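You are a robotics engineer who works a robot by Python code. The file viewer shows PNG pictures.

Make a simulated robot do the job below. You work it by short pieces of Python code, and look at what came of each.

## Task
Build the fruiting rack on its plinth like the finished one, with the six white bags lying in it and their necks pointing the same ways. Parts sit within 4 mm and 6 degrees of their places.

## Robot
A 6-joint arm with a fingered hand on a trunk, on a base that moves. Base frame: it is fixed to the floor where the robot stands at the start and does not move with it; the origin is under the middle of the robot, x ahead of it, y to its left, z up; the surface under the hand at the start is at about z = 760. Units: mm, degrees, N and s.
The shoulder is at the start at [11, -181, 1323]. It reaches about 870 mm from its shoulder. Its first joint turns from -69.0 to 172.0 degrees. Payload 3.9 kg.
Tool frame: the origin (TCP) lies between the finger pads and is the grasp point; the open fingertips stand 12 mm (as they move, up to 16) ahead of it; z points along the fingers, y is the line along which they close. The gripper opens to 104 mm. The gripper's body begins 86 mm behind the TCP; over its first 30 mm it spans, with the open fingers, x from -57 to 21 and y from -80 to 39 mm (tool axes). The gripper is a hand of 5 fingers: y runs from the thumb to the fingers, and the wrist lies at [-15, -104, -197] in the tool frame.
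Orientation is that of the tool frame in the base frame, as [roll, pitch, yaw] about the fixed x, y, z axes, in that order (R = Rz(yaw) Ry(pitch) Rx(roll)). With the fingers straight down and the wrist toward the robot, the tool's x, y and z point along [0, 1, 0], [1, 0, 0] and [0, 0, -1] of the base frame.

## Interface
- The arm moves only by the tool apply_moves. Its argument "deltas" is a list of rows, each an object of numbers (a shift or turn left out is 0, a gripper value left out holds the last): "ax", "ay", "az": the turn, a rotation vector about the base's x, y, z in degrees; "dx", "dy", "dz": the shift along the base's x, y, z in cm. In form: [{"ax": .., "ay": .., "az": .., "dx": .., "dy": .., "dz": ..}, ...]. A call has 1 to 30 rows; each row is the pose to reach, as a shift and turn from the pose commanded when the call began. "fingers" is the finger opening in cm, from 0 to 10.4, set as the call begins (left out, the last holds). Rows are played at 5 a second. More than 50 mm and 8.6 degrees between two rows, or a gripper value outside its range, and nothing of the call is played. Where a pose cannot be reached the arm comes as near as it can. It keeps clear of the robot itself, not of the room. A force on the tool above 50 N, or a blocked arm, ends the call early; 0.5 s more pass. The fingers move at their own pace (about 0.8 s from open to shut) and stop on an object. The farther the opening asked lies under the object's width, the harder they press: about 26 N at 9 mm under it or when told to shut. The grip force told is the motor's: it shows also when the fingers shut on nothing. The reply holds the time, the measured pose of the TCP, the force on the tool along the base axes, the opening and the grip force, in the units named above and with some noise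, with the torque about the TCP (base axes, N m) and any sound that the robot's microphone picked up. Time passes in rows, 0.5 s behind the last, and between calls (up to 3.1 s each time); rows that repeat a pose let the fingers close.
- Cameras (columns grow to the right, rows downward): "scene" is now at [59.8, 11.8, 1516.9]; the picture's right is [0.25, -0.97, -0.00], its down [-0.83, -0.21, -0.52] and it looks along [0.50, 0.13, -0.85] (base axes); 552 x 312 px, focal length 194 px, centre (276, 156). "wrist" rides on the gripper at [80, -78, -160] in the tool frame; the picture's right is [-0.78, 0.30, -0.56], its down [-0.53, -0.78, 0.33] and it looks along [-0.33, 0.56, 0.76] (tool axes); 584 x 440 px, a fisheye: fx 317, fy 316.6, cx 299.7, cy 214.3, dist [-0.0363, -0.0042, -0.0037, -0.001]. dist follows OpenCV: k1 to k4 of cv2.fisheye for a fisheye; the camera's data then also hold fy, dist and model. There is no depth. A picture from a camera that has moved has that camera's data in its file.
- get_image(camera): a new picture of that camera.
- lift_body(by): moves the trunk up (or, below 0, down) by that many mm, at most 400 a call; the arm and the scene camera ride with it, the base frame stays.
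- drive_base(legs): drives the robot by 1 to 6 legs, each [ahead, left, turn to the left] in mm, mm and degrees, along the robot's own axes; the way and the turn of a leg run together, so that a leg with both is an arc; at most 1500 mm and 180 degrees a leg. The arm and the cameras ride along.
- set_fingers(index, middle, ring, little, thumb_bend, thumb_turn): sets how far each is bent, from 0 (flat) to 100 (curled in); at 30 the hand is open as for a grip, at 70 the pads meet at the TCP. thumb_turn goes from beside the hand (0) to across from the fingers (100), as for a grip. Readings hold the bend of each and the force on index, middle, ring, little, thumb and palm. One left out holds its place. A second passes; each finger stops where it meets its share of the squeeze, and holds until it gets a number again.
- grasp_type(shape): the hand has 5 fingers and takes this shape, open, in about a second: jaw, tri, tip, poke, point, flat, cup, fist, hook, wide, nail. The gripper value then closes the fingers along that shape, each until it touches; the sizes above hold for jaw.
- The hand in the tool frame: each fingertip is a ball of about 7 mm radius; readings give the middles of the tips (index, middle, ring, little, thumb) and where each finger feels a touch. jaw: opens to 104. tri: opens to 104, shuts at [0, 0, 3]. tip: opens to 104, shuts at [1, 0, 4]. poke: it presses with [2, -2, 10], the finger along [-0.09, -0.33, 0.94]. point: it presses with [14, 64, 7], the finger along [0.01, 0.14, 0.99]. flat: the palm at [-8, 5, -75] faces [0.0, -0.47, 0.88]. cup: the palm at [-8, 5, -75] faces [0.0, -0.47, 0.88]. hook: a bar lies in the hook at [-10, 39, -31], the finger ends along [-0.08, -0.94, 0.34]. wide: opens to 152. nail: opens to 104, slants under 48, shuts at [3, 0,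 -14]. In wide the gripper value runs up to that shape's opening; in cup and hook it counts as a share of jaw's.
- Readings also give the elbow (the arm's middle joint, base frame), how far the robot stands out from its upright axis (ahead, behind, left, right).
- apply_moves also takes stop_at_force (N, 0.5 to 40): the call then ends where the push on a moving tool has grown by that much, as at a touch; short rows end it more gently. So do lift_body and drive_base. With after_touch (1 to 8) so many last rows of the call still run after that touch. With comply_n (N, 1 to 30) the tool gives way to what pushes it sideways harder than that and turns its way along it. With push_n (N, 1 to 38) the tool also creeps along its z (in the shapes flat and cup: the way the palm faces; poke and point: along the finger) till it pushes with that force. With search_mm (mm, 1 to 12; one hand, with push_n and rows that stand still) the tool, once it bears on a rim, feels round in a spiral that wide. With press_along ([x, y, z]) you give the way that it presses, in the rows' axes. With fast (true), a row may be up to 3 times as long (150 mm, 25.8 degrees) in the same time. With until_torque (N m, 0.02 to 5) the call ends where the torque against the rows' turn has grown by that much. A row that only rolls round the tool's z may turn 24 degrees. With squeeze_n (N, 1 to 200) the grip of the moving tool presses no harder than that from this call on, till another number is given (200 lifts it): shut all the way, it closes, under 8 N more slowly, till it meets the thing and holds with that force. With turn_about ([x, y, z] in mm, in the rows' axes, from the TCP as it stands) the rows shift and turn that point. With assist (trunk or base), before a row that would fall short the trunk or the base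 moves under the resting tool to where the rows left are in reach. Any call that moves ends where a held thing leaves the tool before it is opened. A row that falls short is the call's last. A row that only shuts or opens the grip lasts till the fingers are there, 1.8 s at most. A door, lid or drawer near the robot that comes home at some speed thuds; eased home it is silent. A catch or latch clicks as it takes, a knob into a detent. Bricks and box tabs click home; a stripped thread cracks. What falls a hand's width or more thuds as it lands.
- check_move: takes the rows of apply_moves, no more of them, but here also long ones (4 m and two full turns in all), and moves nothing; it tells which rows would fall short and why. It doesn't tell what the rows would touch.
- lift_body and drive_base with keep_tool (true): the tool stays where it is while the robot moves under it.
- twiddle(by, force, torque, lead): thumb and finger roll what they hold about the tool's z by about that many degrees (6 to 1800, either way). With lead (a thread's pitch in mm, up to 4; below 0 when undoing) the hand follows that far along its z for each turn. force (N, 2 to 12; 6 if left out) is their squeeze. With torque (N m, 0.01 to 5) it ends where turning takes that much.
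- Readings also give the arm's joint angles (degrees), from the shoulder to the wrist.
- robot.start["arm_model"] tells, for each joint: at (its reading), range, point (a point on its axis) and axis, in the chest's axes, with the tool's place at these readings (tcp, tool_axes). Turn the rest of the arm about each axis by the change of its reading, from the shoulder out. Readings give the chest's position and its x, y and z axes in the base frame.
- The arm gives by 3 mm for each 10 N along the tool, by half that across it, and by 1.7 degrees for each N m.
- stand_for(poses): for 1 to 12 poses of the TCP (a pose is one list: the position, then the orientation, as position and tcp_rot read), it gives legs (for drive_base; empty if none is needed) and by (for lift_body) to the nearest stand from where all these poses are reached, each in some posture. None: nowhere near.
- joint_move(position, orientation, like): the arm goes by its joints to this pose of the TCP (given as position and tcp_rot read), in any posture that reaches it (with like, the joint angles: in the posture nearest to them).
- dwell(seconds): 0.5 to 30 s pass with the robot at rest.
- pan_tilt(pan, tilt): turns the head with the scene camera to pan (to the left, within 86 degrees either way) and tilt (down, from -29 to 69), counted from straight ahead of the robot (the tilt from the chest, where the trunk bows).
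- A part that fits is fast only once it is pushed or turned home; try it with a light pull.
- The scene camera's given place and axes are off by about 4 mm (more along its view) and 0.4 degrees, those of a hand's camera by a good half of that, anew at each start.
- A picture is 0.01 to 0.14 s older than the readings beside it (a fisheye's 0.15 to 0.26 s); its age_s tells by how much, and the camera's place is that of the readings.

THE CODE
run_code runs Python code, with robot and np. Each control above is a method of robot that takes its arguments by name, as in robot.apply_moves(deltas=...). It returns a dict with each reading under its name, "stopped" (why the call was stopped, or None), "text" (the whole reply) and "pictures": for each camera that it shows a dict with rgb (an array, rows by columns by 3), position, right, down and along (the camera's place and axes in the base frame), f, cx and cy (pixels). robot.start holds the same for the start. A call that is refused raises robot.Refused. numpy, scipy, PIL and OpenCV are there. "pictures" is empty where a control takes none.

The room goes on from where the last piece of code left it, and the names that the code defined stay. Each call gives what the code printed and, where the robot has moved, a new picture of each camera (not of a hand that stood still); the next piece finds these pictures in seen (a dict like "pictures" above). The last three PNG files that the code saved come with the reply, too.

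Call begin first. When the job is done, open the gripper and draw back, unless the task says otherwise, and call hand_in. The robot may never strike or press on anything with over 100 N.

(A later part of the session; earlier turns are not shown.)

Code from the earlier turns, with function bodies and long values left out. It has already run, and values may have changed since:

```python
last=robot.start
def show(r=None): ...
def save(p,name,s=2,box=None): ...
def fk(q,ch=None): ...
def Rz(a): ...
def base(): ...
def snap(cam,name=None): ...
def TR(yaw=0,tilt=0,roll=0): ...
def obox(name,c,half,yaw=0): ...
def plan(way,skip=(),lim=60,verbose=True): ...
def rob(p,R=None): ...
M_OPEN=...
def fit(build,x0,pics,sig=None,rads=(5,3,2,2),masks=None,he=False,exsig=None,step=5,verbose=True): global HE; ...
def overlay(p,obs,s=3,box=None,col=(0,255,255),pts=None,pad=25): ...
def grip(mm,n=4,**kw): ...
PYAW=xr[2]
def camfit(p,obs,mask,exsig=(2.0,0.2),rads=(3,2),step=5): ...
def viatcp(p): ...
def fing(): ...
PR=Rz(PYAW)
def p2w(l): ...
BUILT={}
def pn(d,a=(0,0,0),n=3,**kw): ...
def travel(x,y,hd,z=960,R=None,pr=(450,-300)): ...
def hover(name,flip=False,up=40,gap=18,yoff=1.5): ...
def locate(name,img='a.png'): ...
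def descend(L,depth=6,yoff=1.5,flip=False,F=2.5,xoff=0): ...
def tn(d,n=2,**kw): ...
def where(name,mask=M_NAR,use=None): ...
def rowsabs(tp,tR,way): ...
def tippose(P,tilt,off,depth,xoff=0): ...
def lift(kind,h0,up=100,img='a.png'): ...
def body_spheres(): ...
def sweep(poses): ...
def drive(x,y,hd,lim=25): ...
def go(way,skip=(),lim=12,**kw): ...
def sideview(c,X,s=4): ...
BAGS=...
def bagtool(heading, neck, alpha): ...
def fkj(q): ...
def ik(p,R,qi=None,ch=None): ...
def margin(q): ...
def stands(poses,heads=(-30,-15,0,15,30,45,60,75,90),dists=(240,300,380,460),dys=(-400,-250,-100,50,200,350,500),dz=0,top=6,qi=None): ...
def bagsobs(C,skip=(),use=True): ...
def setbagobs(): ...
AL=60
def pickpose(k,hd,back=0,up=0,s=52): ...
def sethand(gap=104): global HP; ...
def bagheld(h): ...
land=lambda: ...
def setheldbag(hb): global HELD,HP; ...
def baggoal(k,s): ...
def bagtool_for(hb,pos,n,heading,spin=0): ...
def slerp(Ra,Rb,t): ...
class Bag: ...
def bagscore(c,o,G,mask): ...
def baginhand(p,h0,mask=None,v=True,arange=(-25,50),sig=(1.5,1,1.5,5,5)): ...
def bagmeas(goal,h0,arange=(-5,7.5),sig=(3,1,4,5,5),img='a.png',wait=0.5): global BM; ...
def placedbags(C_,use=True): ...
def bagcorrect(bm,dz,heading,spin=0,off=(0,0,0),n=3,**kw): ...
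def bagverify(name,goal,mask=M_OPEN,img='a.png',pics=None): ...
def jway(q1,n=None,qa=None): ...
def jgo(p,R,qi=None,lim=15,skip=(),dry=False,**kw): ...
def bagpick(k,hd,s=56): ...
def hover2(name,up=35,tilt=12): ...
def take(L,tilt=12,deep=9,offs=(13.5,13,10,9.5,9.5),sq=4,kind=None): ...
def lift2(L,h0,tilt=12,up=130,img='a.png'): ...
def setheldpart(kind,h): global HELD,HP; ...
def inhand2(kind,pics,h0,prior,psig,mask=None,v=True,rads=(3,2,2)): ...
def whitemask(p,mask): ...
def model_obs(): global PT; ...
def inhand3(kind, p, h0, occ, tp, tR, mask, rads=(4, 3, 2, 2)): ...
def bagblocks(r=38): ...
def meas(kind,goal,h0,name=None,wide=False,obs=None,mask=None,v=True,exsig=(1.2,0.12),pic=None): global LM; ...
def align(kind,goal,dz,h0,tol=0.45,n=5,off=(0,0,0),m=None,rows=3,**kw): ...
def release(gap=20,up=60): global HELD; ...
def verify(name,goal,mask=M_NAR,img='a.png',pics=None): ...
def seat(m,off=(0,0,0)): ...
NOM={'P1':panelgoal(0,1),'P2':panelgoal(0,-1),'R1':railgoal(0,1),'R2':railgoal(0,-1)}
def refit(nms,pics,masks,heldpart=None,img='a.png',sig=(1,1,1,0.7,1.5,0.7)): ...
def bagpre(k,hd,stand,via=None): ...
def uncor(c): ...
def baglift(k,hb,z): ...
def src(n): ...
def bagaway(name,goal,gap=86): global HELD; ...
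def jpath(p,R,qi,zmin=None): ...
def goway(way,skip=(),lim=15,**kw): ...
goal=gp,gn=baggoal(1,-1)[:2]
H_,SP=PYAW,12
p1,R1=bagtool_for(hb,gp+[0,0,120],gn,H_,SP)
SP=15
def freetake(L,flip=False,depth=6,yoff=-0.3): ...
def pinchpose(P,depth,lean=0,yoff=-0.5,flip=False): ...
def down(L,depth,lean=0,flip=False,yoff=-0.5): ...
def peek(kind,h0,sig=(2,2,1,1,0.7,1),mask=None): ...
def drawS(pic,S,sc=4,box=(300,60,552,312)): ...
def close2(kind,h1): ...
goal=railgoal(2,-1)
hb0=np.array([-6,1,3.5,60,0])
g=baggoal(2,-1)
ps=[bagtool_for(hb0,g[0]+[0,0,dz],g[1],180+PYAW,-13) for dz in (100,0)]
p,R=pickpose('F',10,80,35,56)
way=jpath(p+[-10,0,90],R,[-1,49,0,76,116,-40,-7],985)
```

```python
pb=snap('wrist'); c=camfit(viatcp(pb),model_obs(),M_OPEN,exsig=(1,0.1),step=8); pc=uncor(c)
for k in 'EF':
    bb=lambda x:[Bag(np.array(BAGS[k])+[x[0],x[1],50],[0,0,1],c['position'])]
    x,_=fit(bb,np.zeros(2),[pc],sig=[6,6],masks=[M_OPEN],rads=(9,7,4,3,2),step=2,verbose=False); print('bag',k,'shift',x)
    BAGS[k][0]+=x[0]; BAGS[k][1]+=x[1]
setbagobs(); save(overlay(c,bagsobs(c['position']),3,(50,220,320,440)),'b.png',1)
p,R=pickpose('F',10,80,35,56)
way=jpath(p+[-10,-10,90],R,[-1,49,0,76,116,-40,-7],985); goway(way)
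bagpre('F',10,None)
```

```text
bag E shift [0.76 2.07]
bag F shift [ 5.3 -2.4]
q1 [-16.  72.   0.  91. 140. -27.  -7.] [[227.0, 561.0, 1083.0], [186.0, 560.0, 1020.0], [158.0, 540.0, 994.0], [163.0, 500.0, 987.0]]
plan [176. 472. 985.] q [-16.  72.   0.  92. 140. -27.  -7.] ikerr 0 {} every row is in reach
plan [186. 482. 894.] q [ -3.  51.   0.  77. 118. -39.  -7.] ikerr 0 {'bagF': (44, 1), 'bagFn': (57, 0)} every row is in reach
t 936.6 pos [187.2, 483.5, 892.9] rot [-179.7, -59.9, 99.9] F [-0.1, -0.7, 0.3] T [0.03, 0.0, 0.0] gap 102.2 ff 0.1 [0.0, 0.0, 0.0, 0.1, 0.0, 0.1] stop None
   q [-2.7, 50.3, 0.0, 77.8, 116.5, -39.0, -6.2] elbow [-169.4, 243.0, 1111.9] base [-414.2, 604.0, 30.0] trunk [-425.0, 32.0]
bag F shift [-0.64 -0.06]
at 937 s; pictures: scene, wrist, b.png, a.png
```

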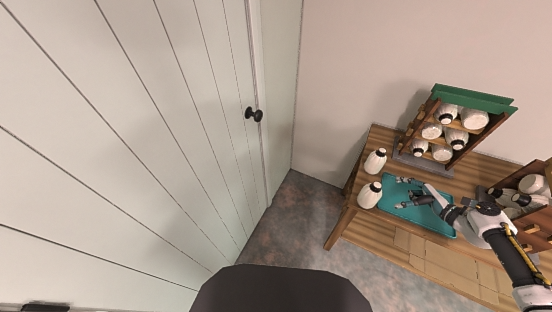

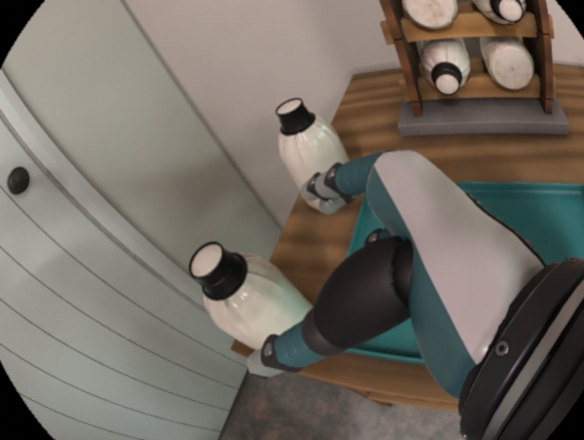

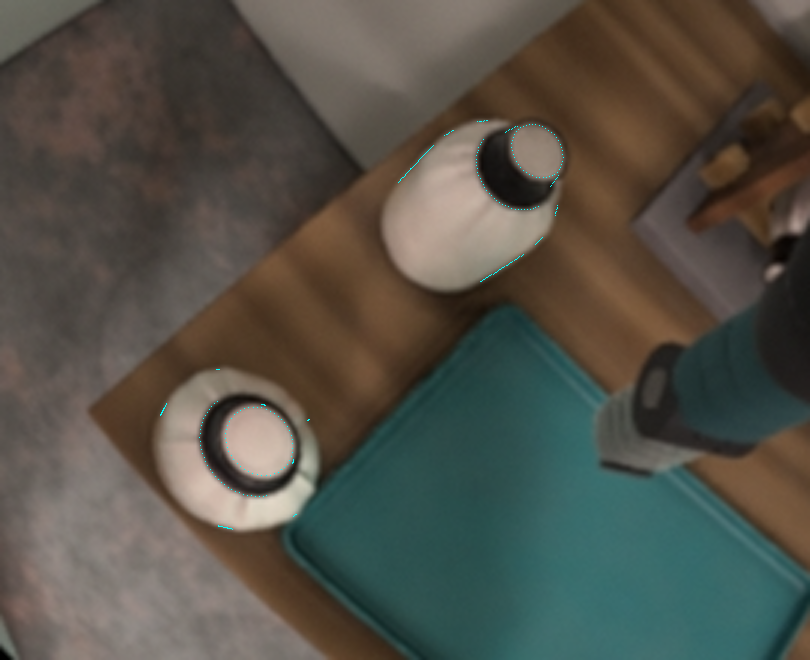

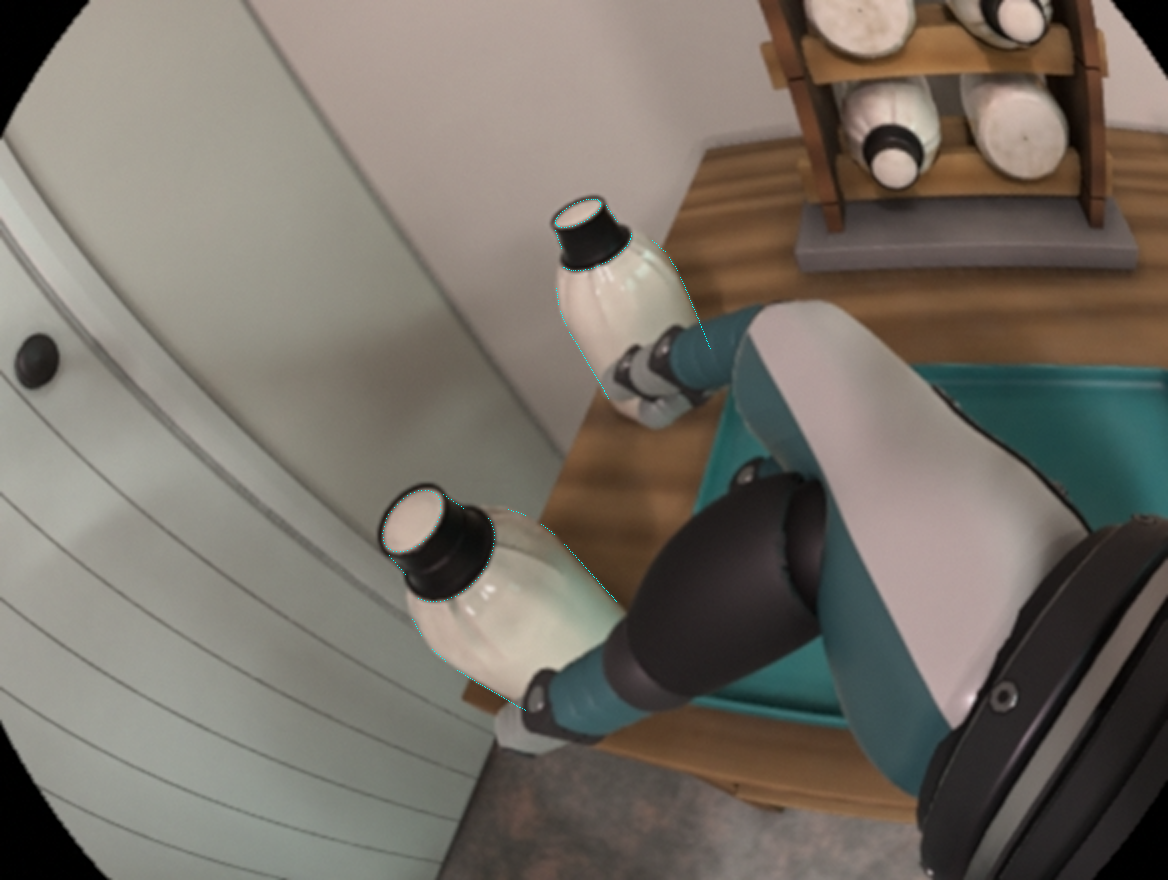

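```python
hb,im=bagpick('F',10)
hb=baglift('F',hb,960); show()
```

```text
plan [171. 550. 819.] q [  5.  35.   0.  68. 105. -41. -12.] ikerr 0 {'table': (33, 7)} every row is in reach
[44.0, 44.0, 100.0, 100.0, 46.0, 99.0] {'gap': 65.8, 'ff': 10.4, 'f': [4.9, 4.3, 0.0, 0.0, 9.4, 0.1], 'F': [-1.0, 1.1, -0.3], 'T': [0.0, -0.04, -0.01], 'tips': [[7.8, 40.7, 4.6], [-8.9, 41.2, 4.6], [-24.1, -6.9, -62.9], [-36.5, -6.6, -68.9], [-0.2, -41.3, 2.9]]} [[8.7, 35.9, 3.9], [-8.5, 35.2, 4.5], None, None, [-0.4, -36.1, 2.4]]
bag in hand [-5.49  0.86  6.18 59.71 -0.64] [np.float64(13.0), np.float64(13.0), np.float64(13.0), np.float64(13.0)]
{'gap': 66.6, 'ff': 10.4, 'f': [4.9, 4.3, 0.0, 0.0, 9.1, 0.0], 'F': [-0.2, 0.3, -2.3], 'T': [0.01, 0.0, 0.0], 'tips': [[7.8, 40.7, 4.6], [-8.9, 41.2, 4.6], [-24.7, -4.8, -64.9], [-37.1, -6.0, -70.5], [-0.8, -40.6, 2.6]]}
bag in hand [-6.08  0.9   5.87 60.36 -1.23] [np.float64(12.8), np.float64(12.8), np.float64(12.8), np.float64(12.8)]
plan [163. 536. 960.] q [-11.  56.   0. 100. 101. -27.  20.] ikerr 0 {} every row is in reach
t 947.1 pos [163.4, 532.5, 960.9] rot [180.0, -60.1, 100.0] F [0.7, 0.0, -2.4] T [-0.02, -0.01, 0.03] gap 65.5 ff 10.0 [4.9, 4.4, 0.0, 0.0, 9.3, 0.1] stop None
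   q [-11.7, 56.4, 0.0, 101.3, 99.2, -26.1, 21.3] elbow [-183.5, 208.8, 1138.7] base [-414.2, 604.0, 30.0] trunk [-425.0, 32.0]
at 947 s; pictures: scene, wrist, a.png
```

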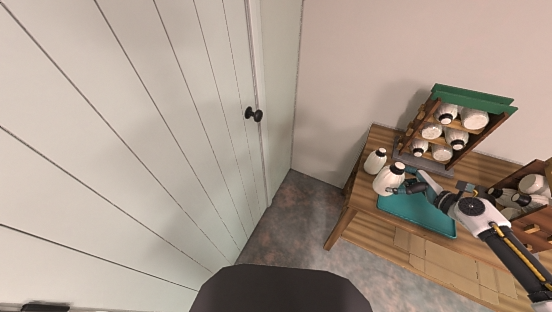

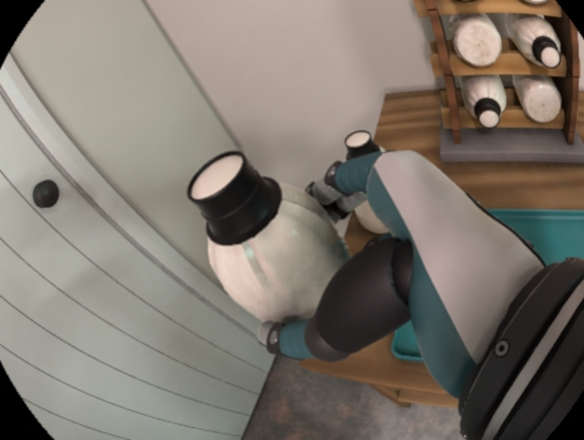

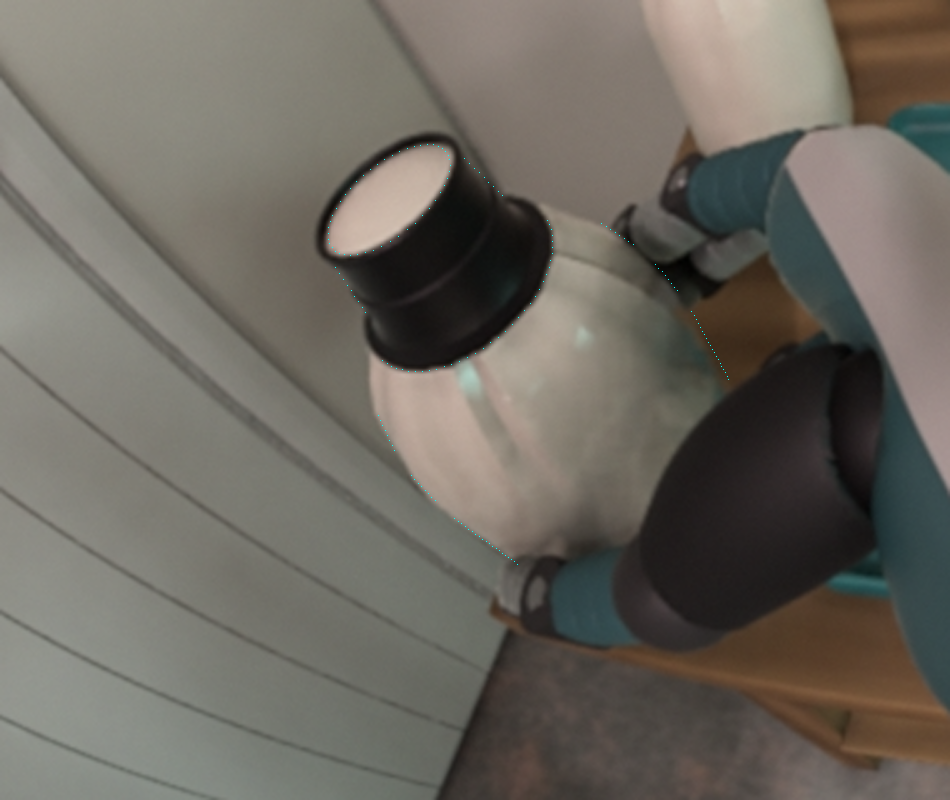

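```python
b=base(); pc_,_=rob((520,-370,1080),TR(0)); Rc_=bagtool(b[2]-25,[0,0,1],AL)
way=jpath(pc_,Rc_,[-1,48,0,111,47,-36,74],960); goway(way); show()
drive(-160,640,12); show()
goal=gp,gn=baggoal(2,1)[:2]; goal=(gp+PR@[1,0,0],gn); gp=goal[0]; H_,SP=PYAW,0
p1,R1=bagtool_for(hb,gp+[0,0,95],gn,H_,SP)
way=jpath(p1,R1,[25,55,0,85,25,-75,-5],1130); plan(way)
```

```text
q1 [ -2.  63.   0. 106.  82. -30.  50.] [[192.0, 541.0, 1019.0]]
plan [ 221.  544. 1080.] q [ -2.  63.   0. 106.  82. -30.  50.] ikerr 0 {} every row is in reach
t 949.2 pos [222.3, 546.4, 1079.5] rot [179.6, -60.1, 95.2] F [-0.2, -0.3, -3.3] T [0.0, -0.04, -0.02] gap 65.5 ff 10.2 [4.8, 4.5, 0.0, 0.1, 9.3, 0.0] stop None
   q [-2.6, 63.0, 0.0, 107.1, 79.1, -29.6, 53.2] elbow [-144.9, 208.6, 1170.7] base [-414.2, 604.0, 30.0] trunk [-425.0, 32.0]
drive clearance [-47, 19]
Traceback (most recent call last):
  File "code172", line 3, in <module>
    drive(-160,640,12); show()
    ~~~~~^^^^^^^^^^^^^
  File "code58", line 21, in drive
    assert sc[k]>lim, sweep(opts[k])
           ^^^^^^^^^
AssertionError: {'table': (247, 19), 'wall': (267, 5), 'model': (19, 5), 'shelf': (778, 30), 'shelf2': (777, 30), 'panels': (629, 30), 'built': (268, 19), 'builtB': (209, 10), 'builtP': (201, 10), 'builtR': (204, 10), 'builtB1': (127, 10), 'builtP1': (127, 30), 'P6': (643, 30), 'P4': (632, 30), 'builtR2': (124, 30), 'bagE': (172, 19), 'bagEn': (154, 19)}
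at 949 s; pictures: scene, wrist
```

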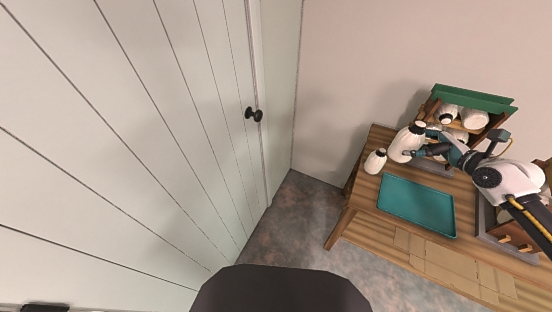

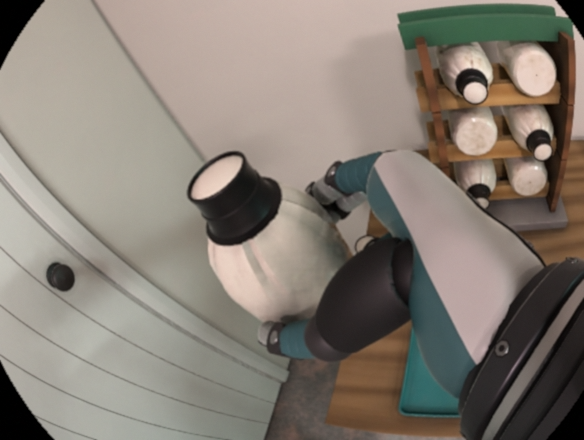

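```python
drive(-230,620,16); show()
goal=gp,gn=baggoal(2,1)[:2]; goal=(gp+PR@[1,0,0],gn); gp=goal[0]; H_,SP=PYAW,0
p1,R1=bagtool_for(hb,gp+[0,0,95],gn,H_,SP)
way=jpath(p1,R1,[35,50,0,70,15,-75,-10],1130); plan(way)
```

```text
drive clearance [8, 66]
base [-227.6  623.6   16.2]
t 953.1 pos [371.0, 411.9, 1079.3] rot [179.6, -60.0, 81.1] F [0.1, 0.7, -2.7] T [-0.01, 0.0, -0.02] gap 65.3 ff 10.1 [4.5, 4.4, 0.0, 0.0, 8.9, 0.0] stop None
   q [-2.7, 63.0, 0.0, 107.2, 79.0, -29.5, 53.2] elbow [-72.5, 169.6, 1171.6] base [-227.6, 623.6, 16.2] trunk [-425.0, 32.0]
q1 [ 43.  47.   0.  68.  13. -76. -14.] [[415.0, 349.0, 1130.0], [463.0, 204.0, 1130.0], [438.0, 97.0, 1134.0]]
plan [ 438.   97. 1134.] q [ 43.  47.   0.  68.  13. -76. -14.] ikerr 0 {'model': (28, 19)} every row is in reach
at 953 s; pictures: scene, wrist
```

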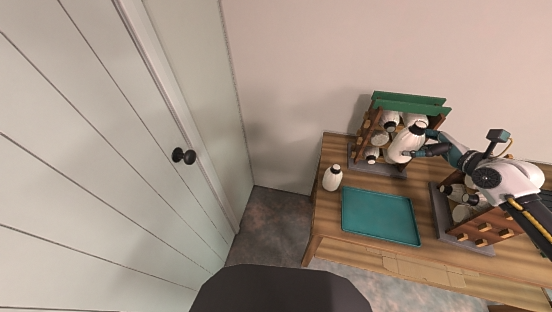

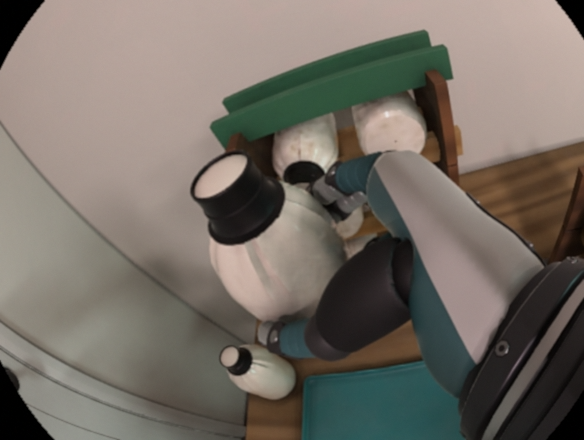

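```python
obox('model',[578,412,940],[92,135,180],8)
way2=[(np.array([min(w[0][0],370 if w[0][1]>190 else 440),w[0][1],w[0][2]]),w[1]) for w in way]
print([np.round(w[0]).tolist() for w in way2])
goway(way2,lim=30); print(fing())
bm=bagmeas(goal,hb,sig=(1,1,1.5,5,5))
```

```text
[[370.0, 349.0, 1130.0], [370.0, 276.0, 1130.0], [370.0, 204.0, 1130.0], [440.0, 142.0, 1130.0], [438.0, 97.0, 1134.0]]
plan [ 438.   97. 1134.] q [-43. 122.   0.  78.  67. -29.  44.] ikerr 39 {'model': (54, 5)} would fall short: row 2, 3, 4, 5, 6, 7, 8, 9, 10, 11, 12 (row 2: the arm can't take that pose from this posture; short by 10.0 mm and 3.0 degrees; another posture of the arm reaches the last pose; with assist the robot looks for a place from which the rows are
Traceback (most recent call last):
  File "code174", line 4, in <module>
    goway(way2,lim=30); print(fing())
    ~~~~~^^^^^^^^^^^^^
  File "code117", line 7, in goway
    w,em,t=plan(way,skip=skip); assert min(v[0] for v in w.values())>lim and t.startswith('every'),'no go'
                                       ^^^^^^^^^^^^^^^^^^^^^^^^^^^^^^^^^^^^^^^^^^^^^^^^^^^^^^^^^^^
AssertionError: no go
at 953 s; pictures: scene, wrist
```

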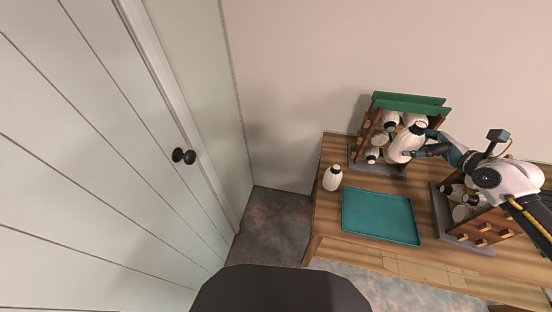

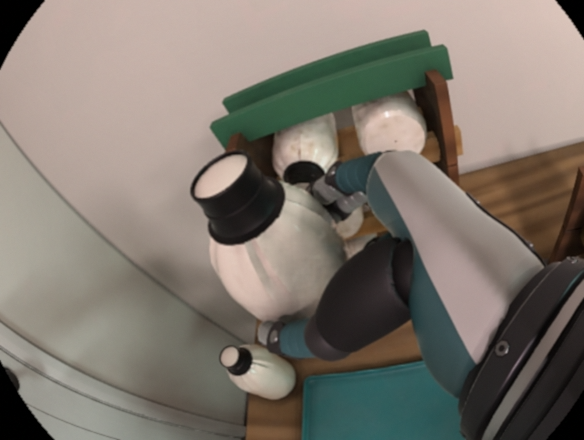

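```python
q0=np.array(last['joint angles'])
qe,e=ik(p1,R1,[43,47,0,68,13,-76,-14])
for pm,hdm in (((380,260,1135),0),((370,280,1135),-10),((380,240,1135),-10)):
    pm_,Rm_=bagtool_for(hb,np.array(pm,float),Rz(hdm)[:,1],hdm,0)
    qm,e=ik(pm_,Rm_,[30,40,0,95,15,-80,10]); print(pm,np.round(qm),e)
    w=jway(qm)+jway(qe,qa=qm)[:-1]+[(p1,R1)]
    print([np.round(a[0]).tolist() for a in w]); plan(w,lim=90)
```

```text
(380, 260, 1135) [ 10.  58.   0. 124.  39. -61.  54.] 0.03216855044202034
[[412.0, 303.0, 1000.0], [404.0, 285.0, 1068.0], [379.0, 268.0, 1137.0], [422.0, 190.0, 1134.0], [438.0, 97.0, 1134.0]]
plan [ 438.   97. 1134.] q [ 19.  73.   0.  93.  54. -38.  44.] ikerr 0 {'model': (16, 6), 'builtB1': (56, 19), 'builtP1': (73, 19), 'builtR2': (74, 19)} every row is in reach
(370, 280, 1135) [ 13.  50.   0. 121.  25. -65.  57.] 0.002623123665356216
[[413.0, 310.0, 981.0], [410.0, 301.0, 1030.0], [397.0, 293.0, 1083.0], [371.0, 288.0, 1137.0], [420.0, 201.0, 1131.0], [438.0, 97.0, 1134.0]]
plan [ 438.   97. 1134.] q [ 19.  73.   0.  93.  54. -38.  44.] ikerr 0 {'model': (14, 6), 'builtB1': (59, 19), 'builtP1': (79, 19), 'builtR2': (73, 19)} every row is in reach
(380, 240, 1135) [ 13.  57.   0. 118.  32. -62.  59.] 0.016916057852467064
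[[414.0, 293.0, 998.0], [406.0, 268.0, 1066.0], [381.0, 248.0, 1137.0], [420.0, 178.0, 1133.0], [438.0, 97.0, 1134.0]]
plan [ 438.   97. 1134.] q [ 19.  73.   0.  93.  54. -38.  44.] ikerr 0 {'model': (15, 6), 'builtB1': (44, 19), 'builtP1': (59, 19), 'builtR2': (74, 19)} every row is in reach
at 953 s; pictures: scene, wrist
```

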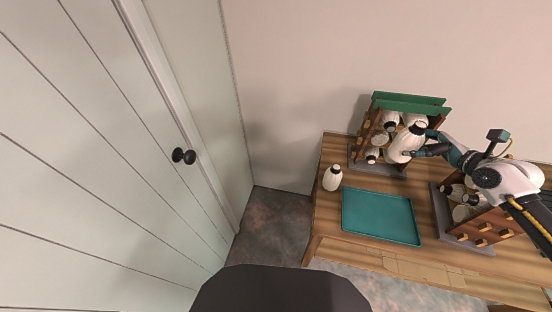

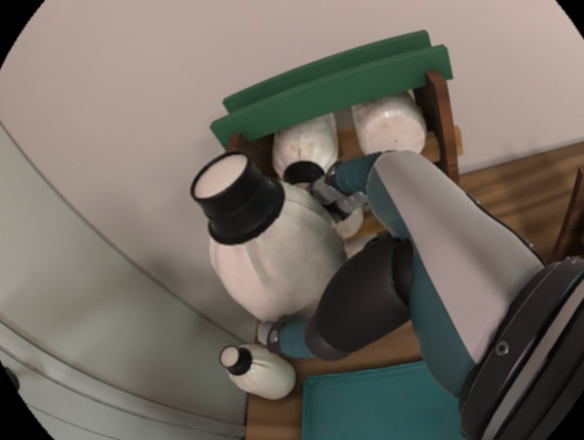

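```python
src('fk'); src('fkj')
import types,dis
used=set()
def gl(code):
    for ins in dis.get_instructions(code):
        if ins.opname=='LOAD_GLOBAL': used.add(ins.argval)
    for c_ in code.co_consts:
        if isinstance(c_,types.CodeType): gl(c_)
for k_,v_ in list(globals().items()):
    if isinstance(v_,types.FunctionType) and v_.__globals__ is globals() and v_.__name__!='<lambda>': gl(v_.__code__)
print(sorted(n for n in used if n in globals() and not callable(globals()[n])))
```

```text
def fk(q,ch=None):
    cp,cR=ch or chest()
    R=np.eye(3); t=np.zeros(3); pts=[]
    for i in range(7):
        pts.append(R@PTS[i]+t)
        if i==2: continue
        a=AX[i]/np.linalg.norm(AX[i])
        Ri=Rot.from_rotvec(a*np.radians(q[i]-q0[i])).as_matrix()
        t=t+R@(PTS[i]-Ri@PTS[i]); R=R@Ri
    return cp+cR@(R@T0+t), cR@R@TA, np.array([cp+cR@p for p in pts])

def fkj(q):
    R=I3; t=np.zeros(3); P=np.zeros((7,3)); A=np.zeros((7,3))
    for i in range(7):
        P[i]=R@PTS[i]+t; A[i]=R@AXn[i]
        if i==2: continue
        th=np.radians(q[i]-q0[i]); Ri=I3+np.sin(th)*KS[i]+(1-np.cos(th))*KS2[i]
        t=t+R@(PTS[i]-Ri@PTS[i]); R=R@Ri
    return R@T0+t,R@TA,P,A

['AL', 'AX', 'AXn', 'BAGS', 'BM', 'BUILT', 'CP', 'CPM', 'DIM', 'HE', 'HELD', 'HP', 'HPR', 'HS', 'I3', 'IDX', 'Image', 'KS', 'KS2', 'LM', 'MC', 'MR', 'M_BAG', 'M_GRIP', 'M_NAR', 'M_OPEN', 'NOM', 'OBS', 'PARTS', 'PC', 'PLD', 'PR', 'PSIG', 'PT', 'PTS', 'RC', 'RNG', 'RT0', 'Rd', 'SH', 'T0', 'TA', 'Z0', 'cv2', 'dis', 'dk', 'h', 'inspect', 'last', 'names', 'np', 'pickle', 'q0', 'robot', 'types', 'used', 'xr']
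at 953 s; pictures: none, as the robot has not moved
```

```python
am=robot.start['arm_model']; print(type(am), am.keys() if isinstance(am,dict) else len(am))
js=am['joints'] if isinstance(am,dict) and 'joints' in am else am
print(js if len(str(js))<1800 else str(js)[:1800])
for k_,v_ in list(globals().items()):
    if isinstance(v_,types.FunctionType) and v_.__globals__ is globals() and v_.__name__!='<lambda>':
        used=set(); gl(v_.__code__)
        if used&{'h','dk','names','xr','Z0'}: print(k_,used&{'h','dk','names','xr','Z0'})
```

```text
<class 'dict'> dict_keys(['at', 'range', 'point', 'axis', 'slides', 'tcp', 'tool_axes'])
{'at': [21.22, 36.59, 0.0, 82.75, 37.95, -68.25, -4.68], 'range': [[-66.0, 170.0], [-23.0, 147.0], [0.0, 0.0], [2.0, 144.0], [-164.0, 164.0], [-115.0, 115.0], [-172.0, 172.0]], 'point': [[38.9, -106.9, 1.5], [38.9, -176.6, 1.7], [67.8, -236.0, -72.4], [163.1, -374.7, -234.4], [261.4, -399.6, -232.1], [455.5, -476.5, -180.0], [488.8, -476.7, -223.8]], 'axis': [[0.0, -1.0, 0.0036], [-0.9319, -0.0013, -0.3627], [0.0, 0.0, 0.0], [-0.2162, -0.8009, 0.5583], [0.9612, -0.0742, 0.2657], [-0.0651, -0.9969, -0.0431], [0.6052, -0.0051, -0.7961]], 'slides': [False, False, False, False, False, False, False], 'tcp': [560.8, -462.7, -376.9], 'tool_axes': [[0.0001, 1.0, -0.0063], [1.0, -0.0001, 0.0042], [0.0042, -0.0063, -1.0]]}
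store {'xr'}
trayb {'names', 'dk'}
grip {'Z0'}
hh {'h'}
model_obs {'xr'}
at 953 s; pictures: none, as the robot has not moved
```

```python
q0=np.array(am['at'],float); print(fk(np.array(last['joint angles']))[0],last['position'])
qe,e=ik(p1,R1,[43,47,0,68,13,-76,-14]); WS=[]
for pm,hdm in (((380,260,1135),0),((370,280,1135),-10),((380,240,1135),-10)):
    pm_,Rm_=bagtool_for(hb,np.array(pm,float),Rz(hdm)[:,1],hdm,0)
    qm,e=ik(pm_,Rm_,[30,40,0,95,15,-80,10]); print(pm,np.round(qm),e)
    w=jway(qm)+jway(qe,qa=qm)[:-1]+[(p1,R1)]; WS.append(w)
    print([np.round(a[0]).tolist() for a in w]); plan(w,lim=90)
```

```text
[ 368.81  414.4  1082.25] [371.0, 411.9, 1079.3]
(380, 260, 1135) [  34.   31.    0.  100.   -2. -100.   -4.] 0.021070357270499787
[[383.0, 399.0, 1070.0], [399.0, 373.0, 1065.0], [411.0, 342.0, 1070.0], [413.0, 310.0, 1085.0], [403.0, 284.0, 1108.0], [379.0, 268.0, 1137.0], [422.0, 190.0, 1134.0], [438.0, 97.0, 1134.0]]
plan [ 438.   97. 1134.] q [ 43.  47.   0.  68.  13. -76. -14.] ikerr 0 {'model': (19, 5), 'builtR2': (74, 19)} every row is in reach
(370, 280, 1135) [  37.   24.    0.   96.  -16. -104.   -1.] 0.0006266988093980595
[[384.0, 399.0, 1069.0], [401.0, 377.0, 1061.0], [414.0, 351.0, 1061.0], [420.0, 325.0, 1069.0], [415.0, 303.0, 1086.0], [399.0, 289.0, 1109.0], [371.0, 288.0, 1137.0], [420.0, 201.0, 1131.0], [438.0, 97.0, 1134.0]]
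plan [ 438.   97. 1134.] q [ 43.  47.   0.  68.  13. -76. -14.] ikerr 0 {'model': (12, 5), 'builtR2': (73, 19)} every row is in reach
(380, 240, 1135) [  37.   30.    0.   93.   -9. -101.    1.] 0.03941975143320232
[[386.0, 395.0, 1071.0], [403.0, 368.0, 1065.0], [416.0, 337.0, 1065.0], [423.0, 305.0, 1073.0], [419.0, 277.0, 1089.0], [405.0, 257.0, 1111.0], [381.0, 248.0, 1137.0], [420.0, 178.0, 1133.0], [438.0, 97.0, 1134.0]]
plan [ 438.   97. 1134.] q [ 43.  47.   0.  68.  13. -76. -14.] ikerr 0 {'model': (12, 5), 'builtB1': (80, 19), 'builtP1': (82, 19), 'builtR2': (74, 19)} every row is in reach
at 953 s; pictures: scene, wrist
```

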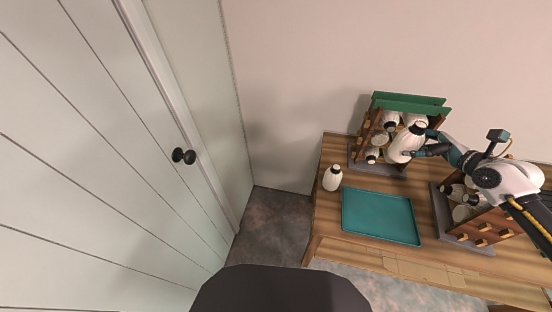

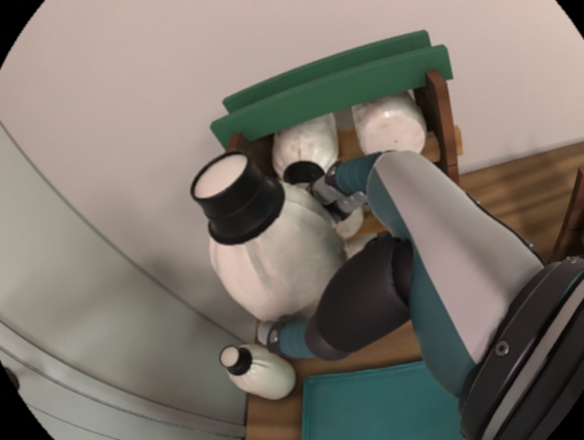

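```python
way2=[(np.array([min(w[0][0],378 if w[0][1]>240 else 440),w[0][1],max(w[0][2],1080)]),w[1]) for w in WS[0]]
goway(way2,lim=30); print(fing())
bm=bagmeas(goal,hb,sig=(1,1,1.5,5,5))
```

```text
plan [ 438.   97. 1134.] q [ 43.  47.   0.  68.  13. -76. -14.] ikerr 0 {'model': (45, 5)} every row is in reach
{'gap': 65.7, 'ff': 9.5, 'f': [4.8, 4.7, 0.0, 0.0, 9.5, 0.0], 'F': [0.1, 0.6, -3.5], 'T': [0.01, -0.03, 0.01], 'tips': [[8.6, 40.1, 3.6], [-8.4, 41.1, 4.2], [-25.2, -3.5, -65.7], [-37.1, -6.0, -70.5], [0.4, -41.5, 2.9]]}
hb [-5.79  0.52  5.68 61.38 -0.92] | err [-2.12 -0.43 93.95] cap err [-1.3  -0.45 92.52] n [ 0.01  1.   -0.02] F [0.0, 0.0, -2.9] [4.9, 4.5, 0.0, 0.0, 9.6, 0.1] shift [-0.69 -1.14 -2.68]
at 960 s; pictures: scene, wrist, a.png
```

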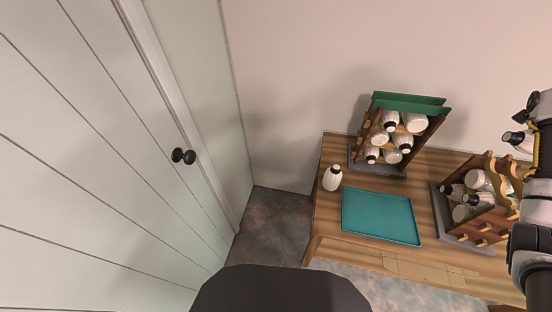

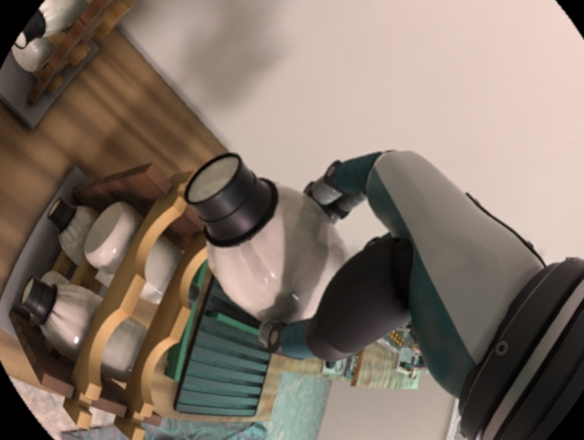

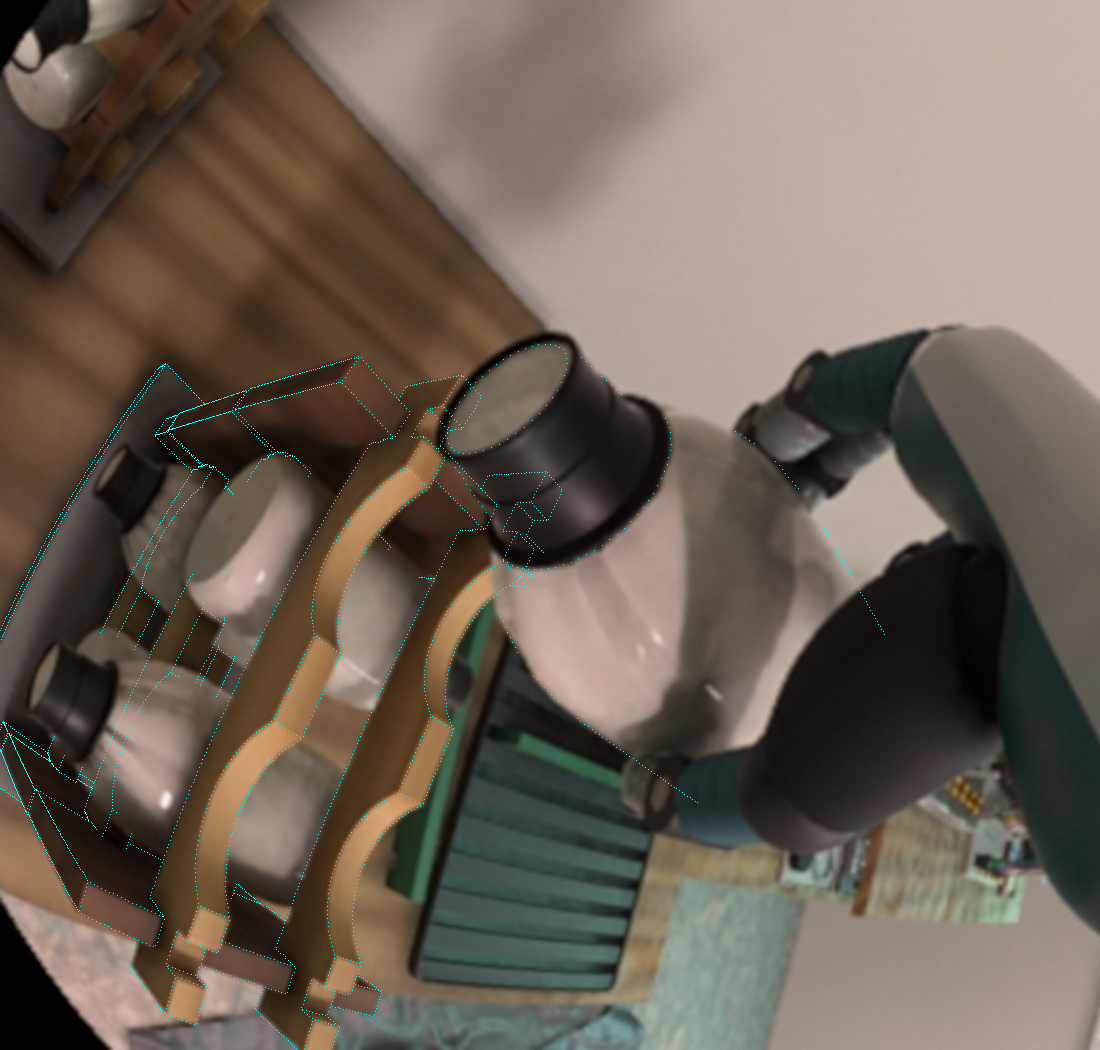

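```python
bagcorrect(bm,45,H_,SP,stop_at_force=3); bm=bagmeas(goal,bm['hb'],sig=(1,1,1.5,5,5),img=None)
bagcorrect(bm,10,H_,SP,stop_at_force=3); bm=bagmeas(goal,bm['hb'],sig=(1,1,1.5,5,5),img=None)
assert np.abs((bm['pos']-goal[0])[:2]).max()<2.5
bagcorrect(bm,-6,H_,SP,n=6,stop_at_force=2.8); bm=bagmeas(goal,bm['hb'],sig=(1,1,1.5,5,5)); show()
```

```text
bagcorrect [  2.05   0.42 -48.82] [0.93 0.18 0.53] free
hb [-5.54  0.47  5.69 61.43 -0.37] | err [ 0.74  0.13 45.32] cap err [ 1.72  0.12 44.53] n [ 0.01  1.   -0.01] F [-0.6, 0.2, -2.1] [4.9, 4.5, 0.0, 0.0, 9.5, 0.1] shift [-0.82 -2.17 -1.41]
bagcorrect [ -0.84  -0.17 -35.25] [ 0.52 -0.29  0.64] free
hb [-5.52  0.5   5.72 61.39 -0.25] | err [0.77 0.34 9.57] cap err [ 1.05  0.34 10.06] n [0.   1.   0.01] F [-1.0, -0.5, -2.4] [5.1, 4.1, 0.1, 0.0, 9.2, 0.0] shift [-0.01 -0.1  -1.33]
bagcorrect [ -0.79  -0.34 -15.61] [-0.32 -0.02  0.18] stopped in row 6: the force on
hb [-6.09  0.57  5.39 62.1  -0.89] | err [-0.12  0.11 -0.5 ] cap err [-0.67  0.1  -1.15] n [-0.01  1.   -0.01] F [1.0, 0.0, -0.9] [5.1, 4.5, 0.0, 0.0, 9.2, 0.0] shift [-0.07 -0.4  -2.46]
t 968.1 pos [438.0, 97.2, 1040.6] rot [-180.0, 28.3, 90.4] F [1.0, 0.0, -0.9] T [-0.02, -0.04, -0.02] gap 66.5 ff 9.6 [5.1, 4.5, 0.0, 0.0, 9.2, 0.0] stop None
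   q [33.0, 45.6, 0.0, 66.3, 15.0, -65.8, -9.4] elbow [40.4, 263.0, 1145.0] base [-227.7, 623.6, 16.2] trunk [-425.0, 32.0]
at 968 s; pictures: scene, wrist, a.png
```

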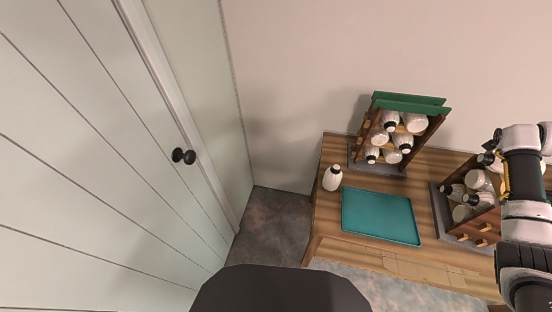

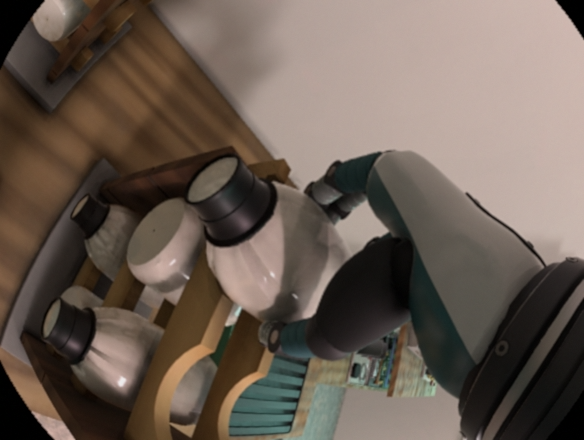

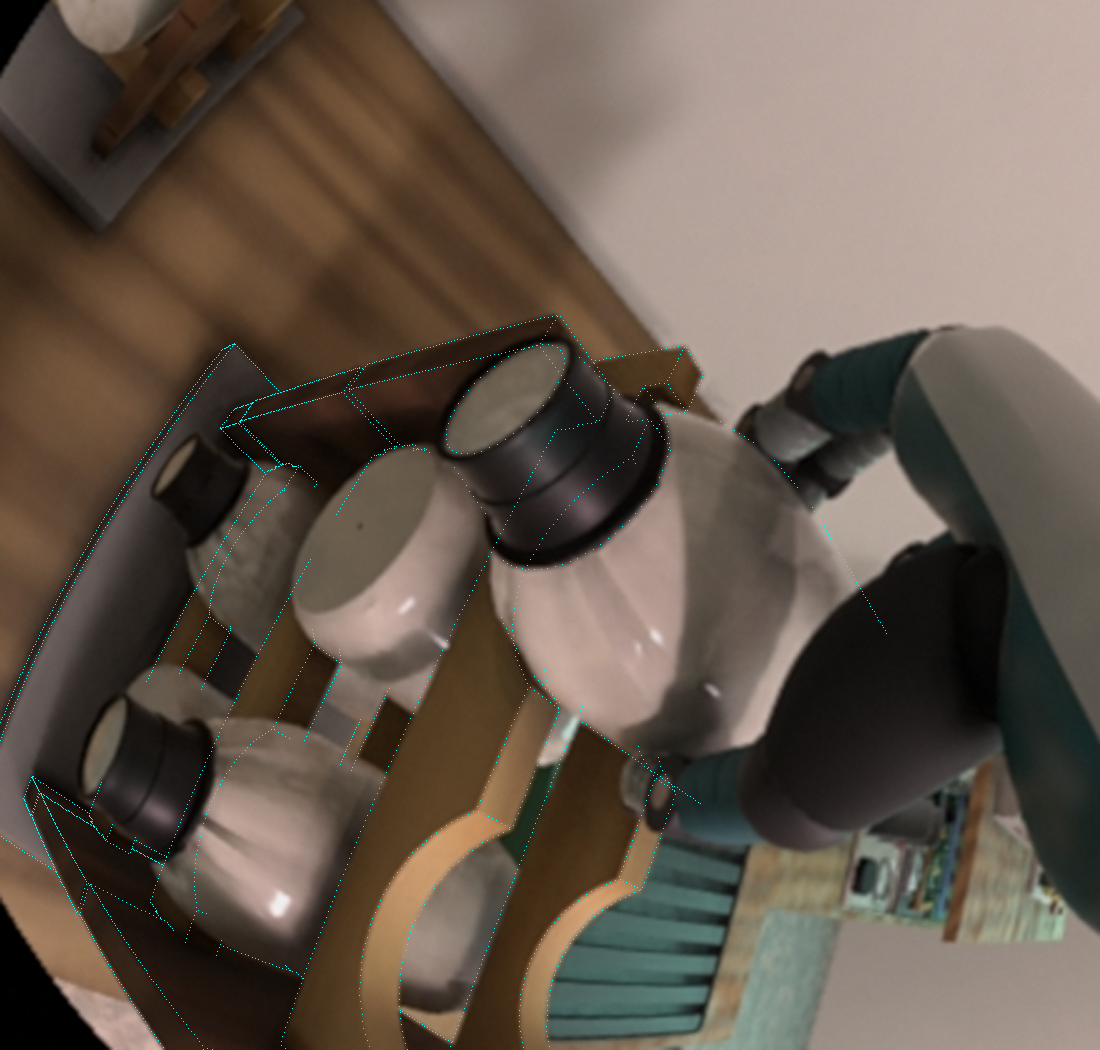

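```python
pn((0,0,-0.7),n=2); r=grip(86,6); print(fing(),r.get('touch'))
assert max(last['finger forces'])<1
bagaway('B5',goal,86); pv5=snap('wrist')
obox('builtB2',p2w([0,0,255]),[86,90,37],PYAW)
for hd in (-5,10):
    ps=[pickpose('E',hd,80,35,56),pickpose('E',hd,0,0,56)]; print(hd,np.round(ps[0][0]))
    stands(ps,heads=(20,30,40,50,60),dists=(300,380,460,540),dys=(-200,-100,0,80),top=4)
```

```text
{'gap': 86.5, 'ff': 0.0, 'f': [0.0, 0.1, 0.0, 0.0, 0.0, 0.1], 'F': [0.3, 0.2, 0.0], 'T': [0.0, -0.02, 0.03], 'tips': [[8.7, 50.2, 4.3], [-8.3, 49.6, 4.3], [-24.9, -6.9, -56.4], [-36.5, -7.6, -62.3], [-0.4, -50.9, 2.7]]} None
None {'gap': 86.5, 'ff': 0.1, 'f': [0.0, 0.1, 0.0, 0.1, 0.0, 0.0], 'F': [-0.4, 0.3, 0.8], 'T': [0.01, -0.02, 0.01], 'tips': [[8.7, 50.2, 4.3], [-8.3, 49.6, 4.3], [-24.9, -6.9, -56.4], [-36.5, -7.6, -62.3], [-0.4, -50.9, 2.7]]}
bagverify B5 [ 0.28 -0.46 -2.76 -0.01  0.18]
-5 [352. 515. 894.]
  36 (-335, 549, 40) [[-3, 45, 80, 83, -17, 31], [13, 31, 58, 92, -21, 4]]
  35 (-266, 629, 30) [[-9, 47, 88, 93, -20, 21], [4, 30, 72, 88, -25, 6]]
  34 (-185, 629, 30) [[-27, 49, 104, 71, -7, 44], [-12, 29, 91, 75, -18, 21]]
  33 (-255, 549, 40) [[-20, 43, 95, 44, -7, 69], [-5, 28, 81, 62, -14, 34]]
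10 [371. 515. 894.]
  40 (-255, 549, 40) [[-8, 53, 81, 119, -27, -2], [3, 35, 69, 104, -31, -7]]
  40 (-185, 629, 30) [[-13, 54, 87, 124, -31, -9], [-4, 35, 79, 104, -35, -8]]
  37 (-241, 449, 50) [[-19, 51, 94, 87, -9, 32], [-3, 32, 79, 85, -18, 14]]
  36 (-308, 349, 60) [[-7, 48, 80, 82, -12, 36], [11, 34, 58, 96, -18, 4]]
at 974 s; pictures: scene, wrist, a.png
```

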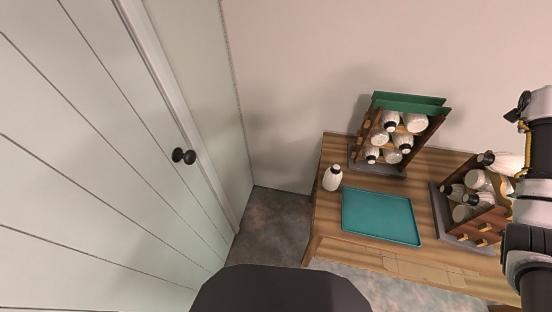

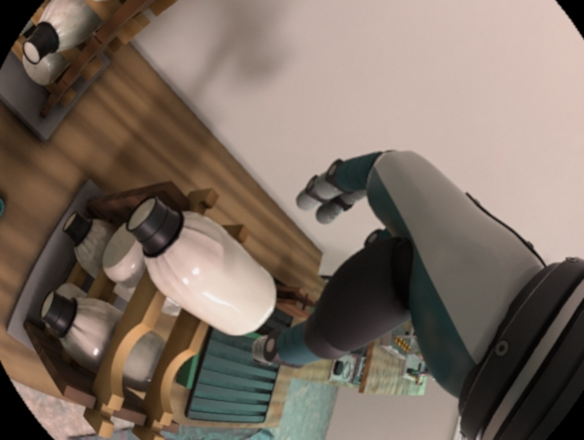

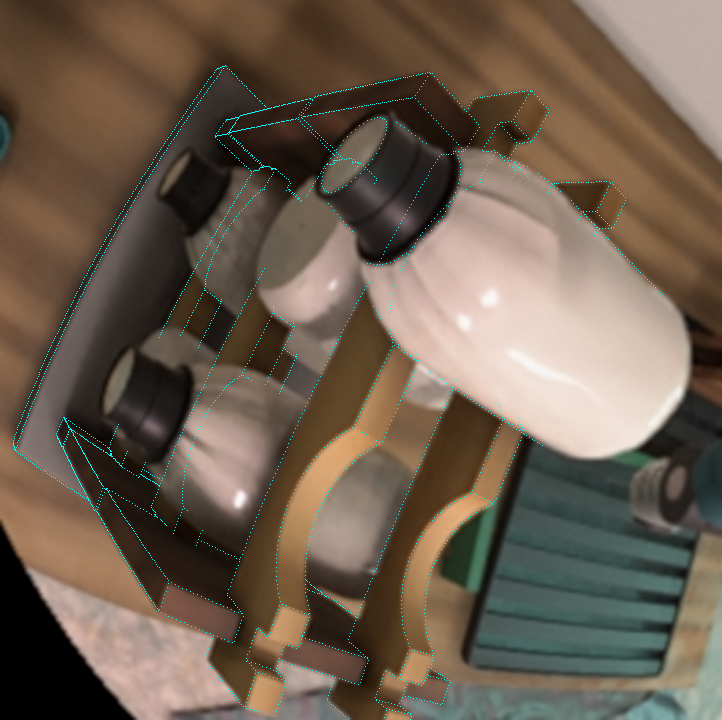

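```python
grip(104,3,squeeze_n=10); sethand(104)
way=jpath(*rob((490,-350,1130),TR(-8,20,10)),[25,35,0,105,25,-80,20],1130); goway(way,lim=25)
drive(-250,570,37); show()
p,R=pickpose('E',10,80,35,56)
way=jpath(p+[-20,-10,90],R,[-8,53,0,81,119,-27,-2],985); plan(way+[(p,R)],lim=90)
```

```text
q1 [  4.  55.   0. 128.  34. -63.  44.] [[442.0, 174.0, 1142.0], [400.0, 333.0, 1139.0]]
plan [ 340.  424. 1130.] q [  4.  55.   0. 128.  34. -63.  44.] ikerr 0 {'model': (31, 0), 'builtB2': (46, 4)} every row is in reach
drive clearance [60, 44]
base [-258.3  570.2   36.9]
t 986.5 pos [349.8, 587.8, 1129.9] rot [159.5, -9.3, 122.7] F [-0.1, -0.1, 0.3] T [0.03, -0.03, -0.01] gap 99.4 ff 0.0 [0.1, 0.0, 0.0, 0.0, 0.1, 0.0] stop None
   q [5.3, 53.1, 0.0, 128.1, 33.0, -65.3, 42.1] elbow [61.8, 246.4, 1126.7] base [-258.3, 570.2, 36.9] trunk [-425.0, 32.0]
q1 [-21.  76.   0.  95. 148. -16.  -9.] [[332.0, 594.0, 1091.0], [302.0, 591.0, 1034.0], [290.0, 578.0, 1007.0], [309.0, 552.0, 995.0], [351.0, 505.0, 985.0]]
plan [371. 515. 894.] q [ -4.  50.   0.  79. 115. -31.  -2.] ikerr 0 {'model': (26, 6), 'builtB1': (79, 26), 'bagE': (44, 1), 'bagEn': (57, 0), 'builtB2': (76, 26)} every row is in reach
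at 986 s; pictures: scene, wrist
```

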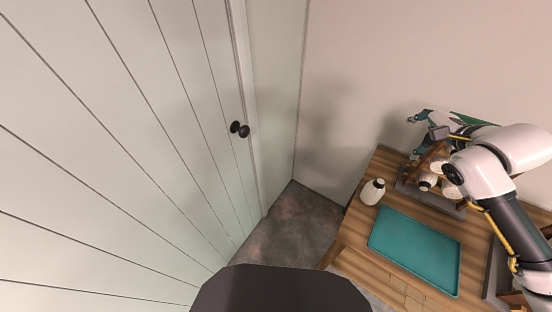

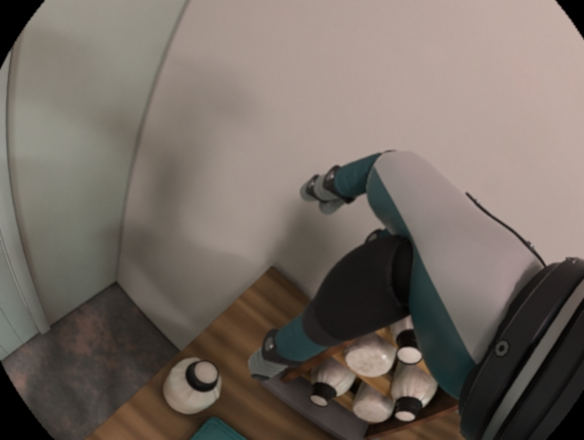

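```python
HD=3
p,R=pickpose('E',HD,80,35,56)
way=jpath(p+[-15,-8,35],R,[-8,53,0,81,110,-27,-2],930); plan(way+[(p,R)],lim=90); print([np.round(w[0]).tolist() for w in way])
```

```text
q1 [-21.  60.   0.  99. 101. -10.  25.] [[333.0, 600.0, 1075.0], [320.0, 585.0, 993.0], [348.0, 506.0, 930.0]]
plan [363. 514. 894.] q [-12.  50.   0.  89. 103. -19.  14.] ikerr 0 {'model': (38, 5), 'builtB1': (88, 26), 'bagE': (44, 4), 'bagEn': (47, 1), 'builtB2': (86, 26)} every row is in reach
[[333.0, 600.0, 1075.0], [322.0, 599.0, 1029.0], [320.0, 585.0, 993.0], [329.0, 555.0, 961.0], [348.0, 506.0, 930.0]]
at 986 s; pictures: scene, wrist
```

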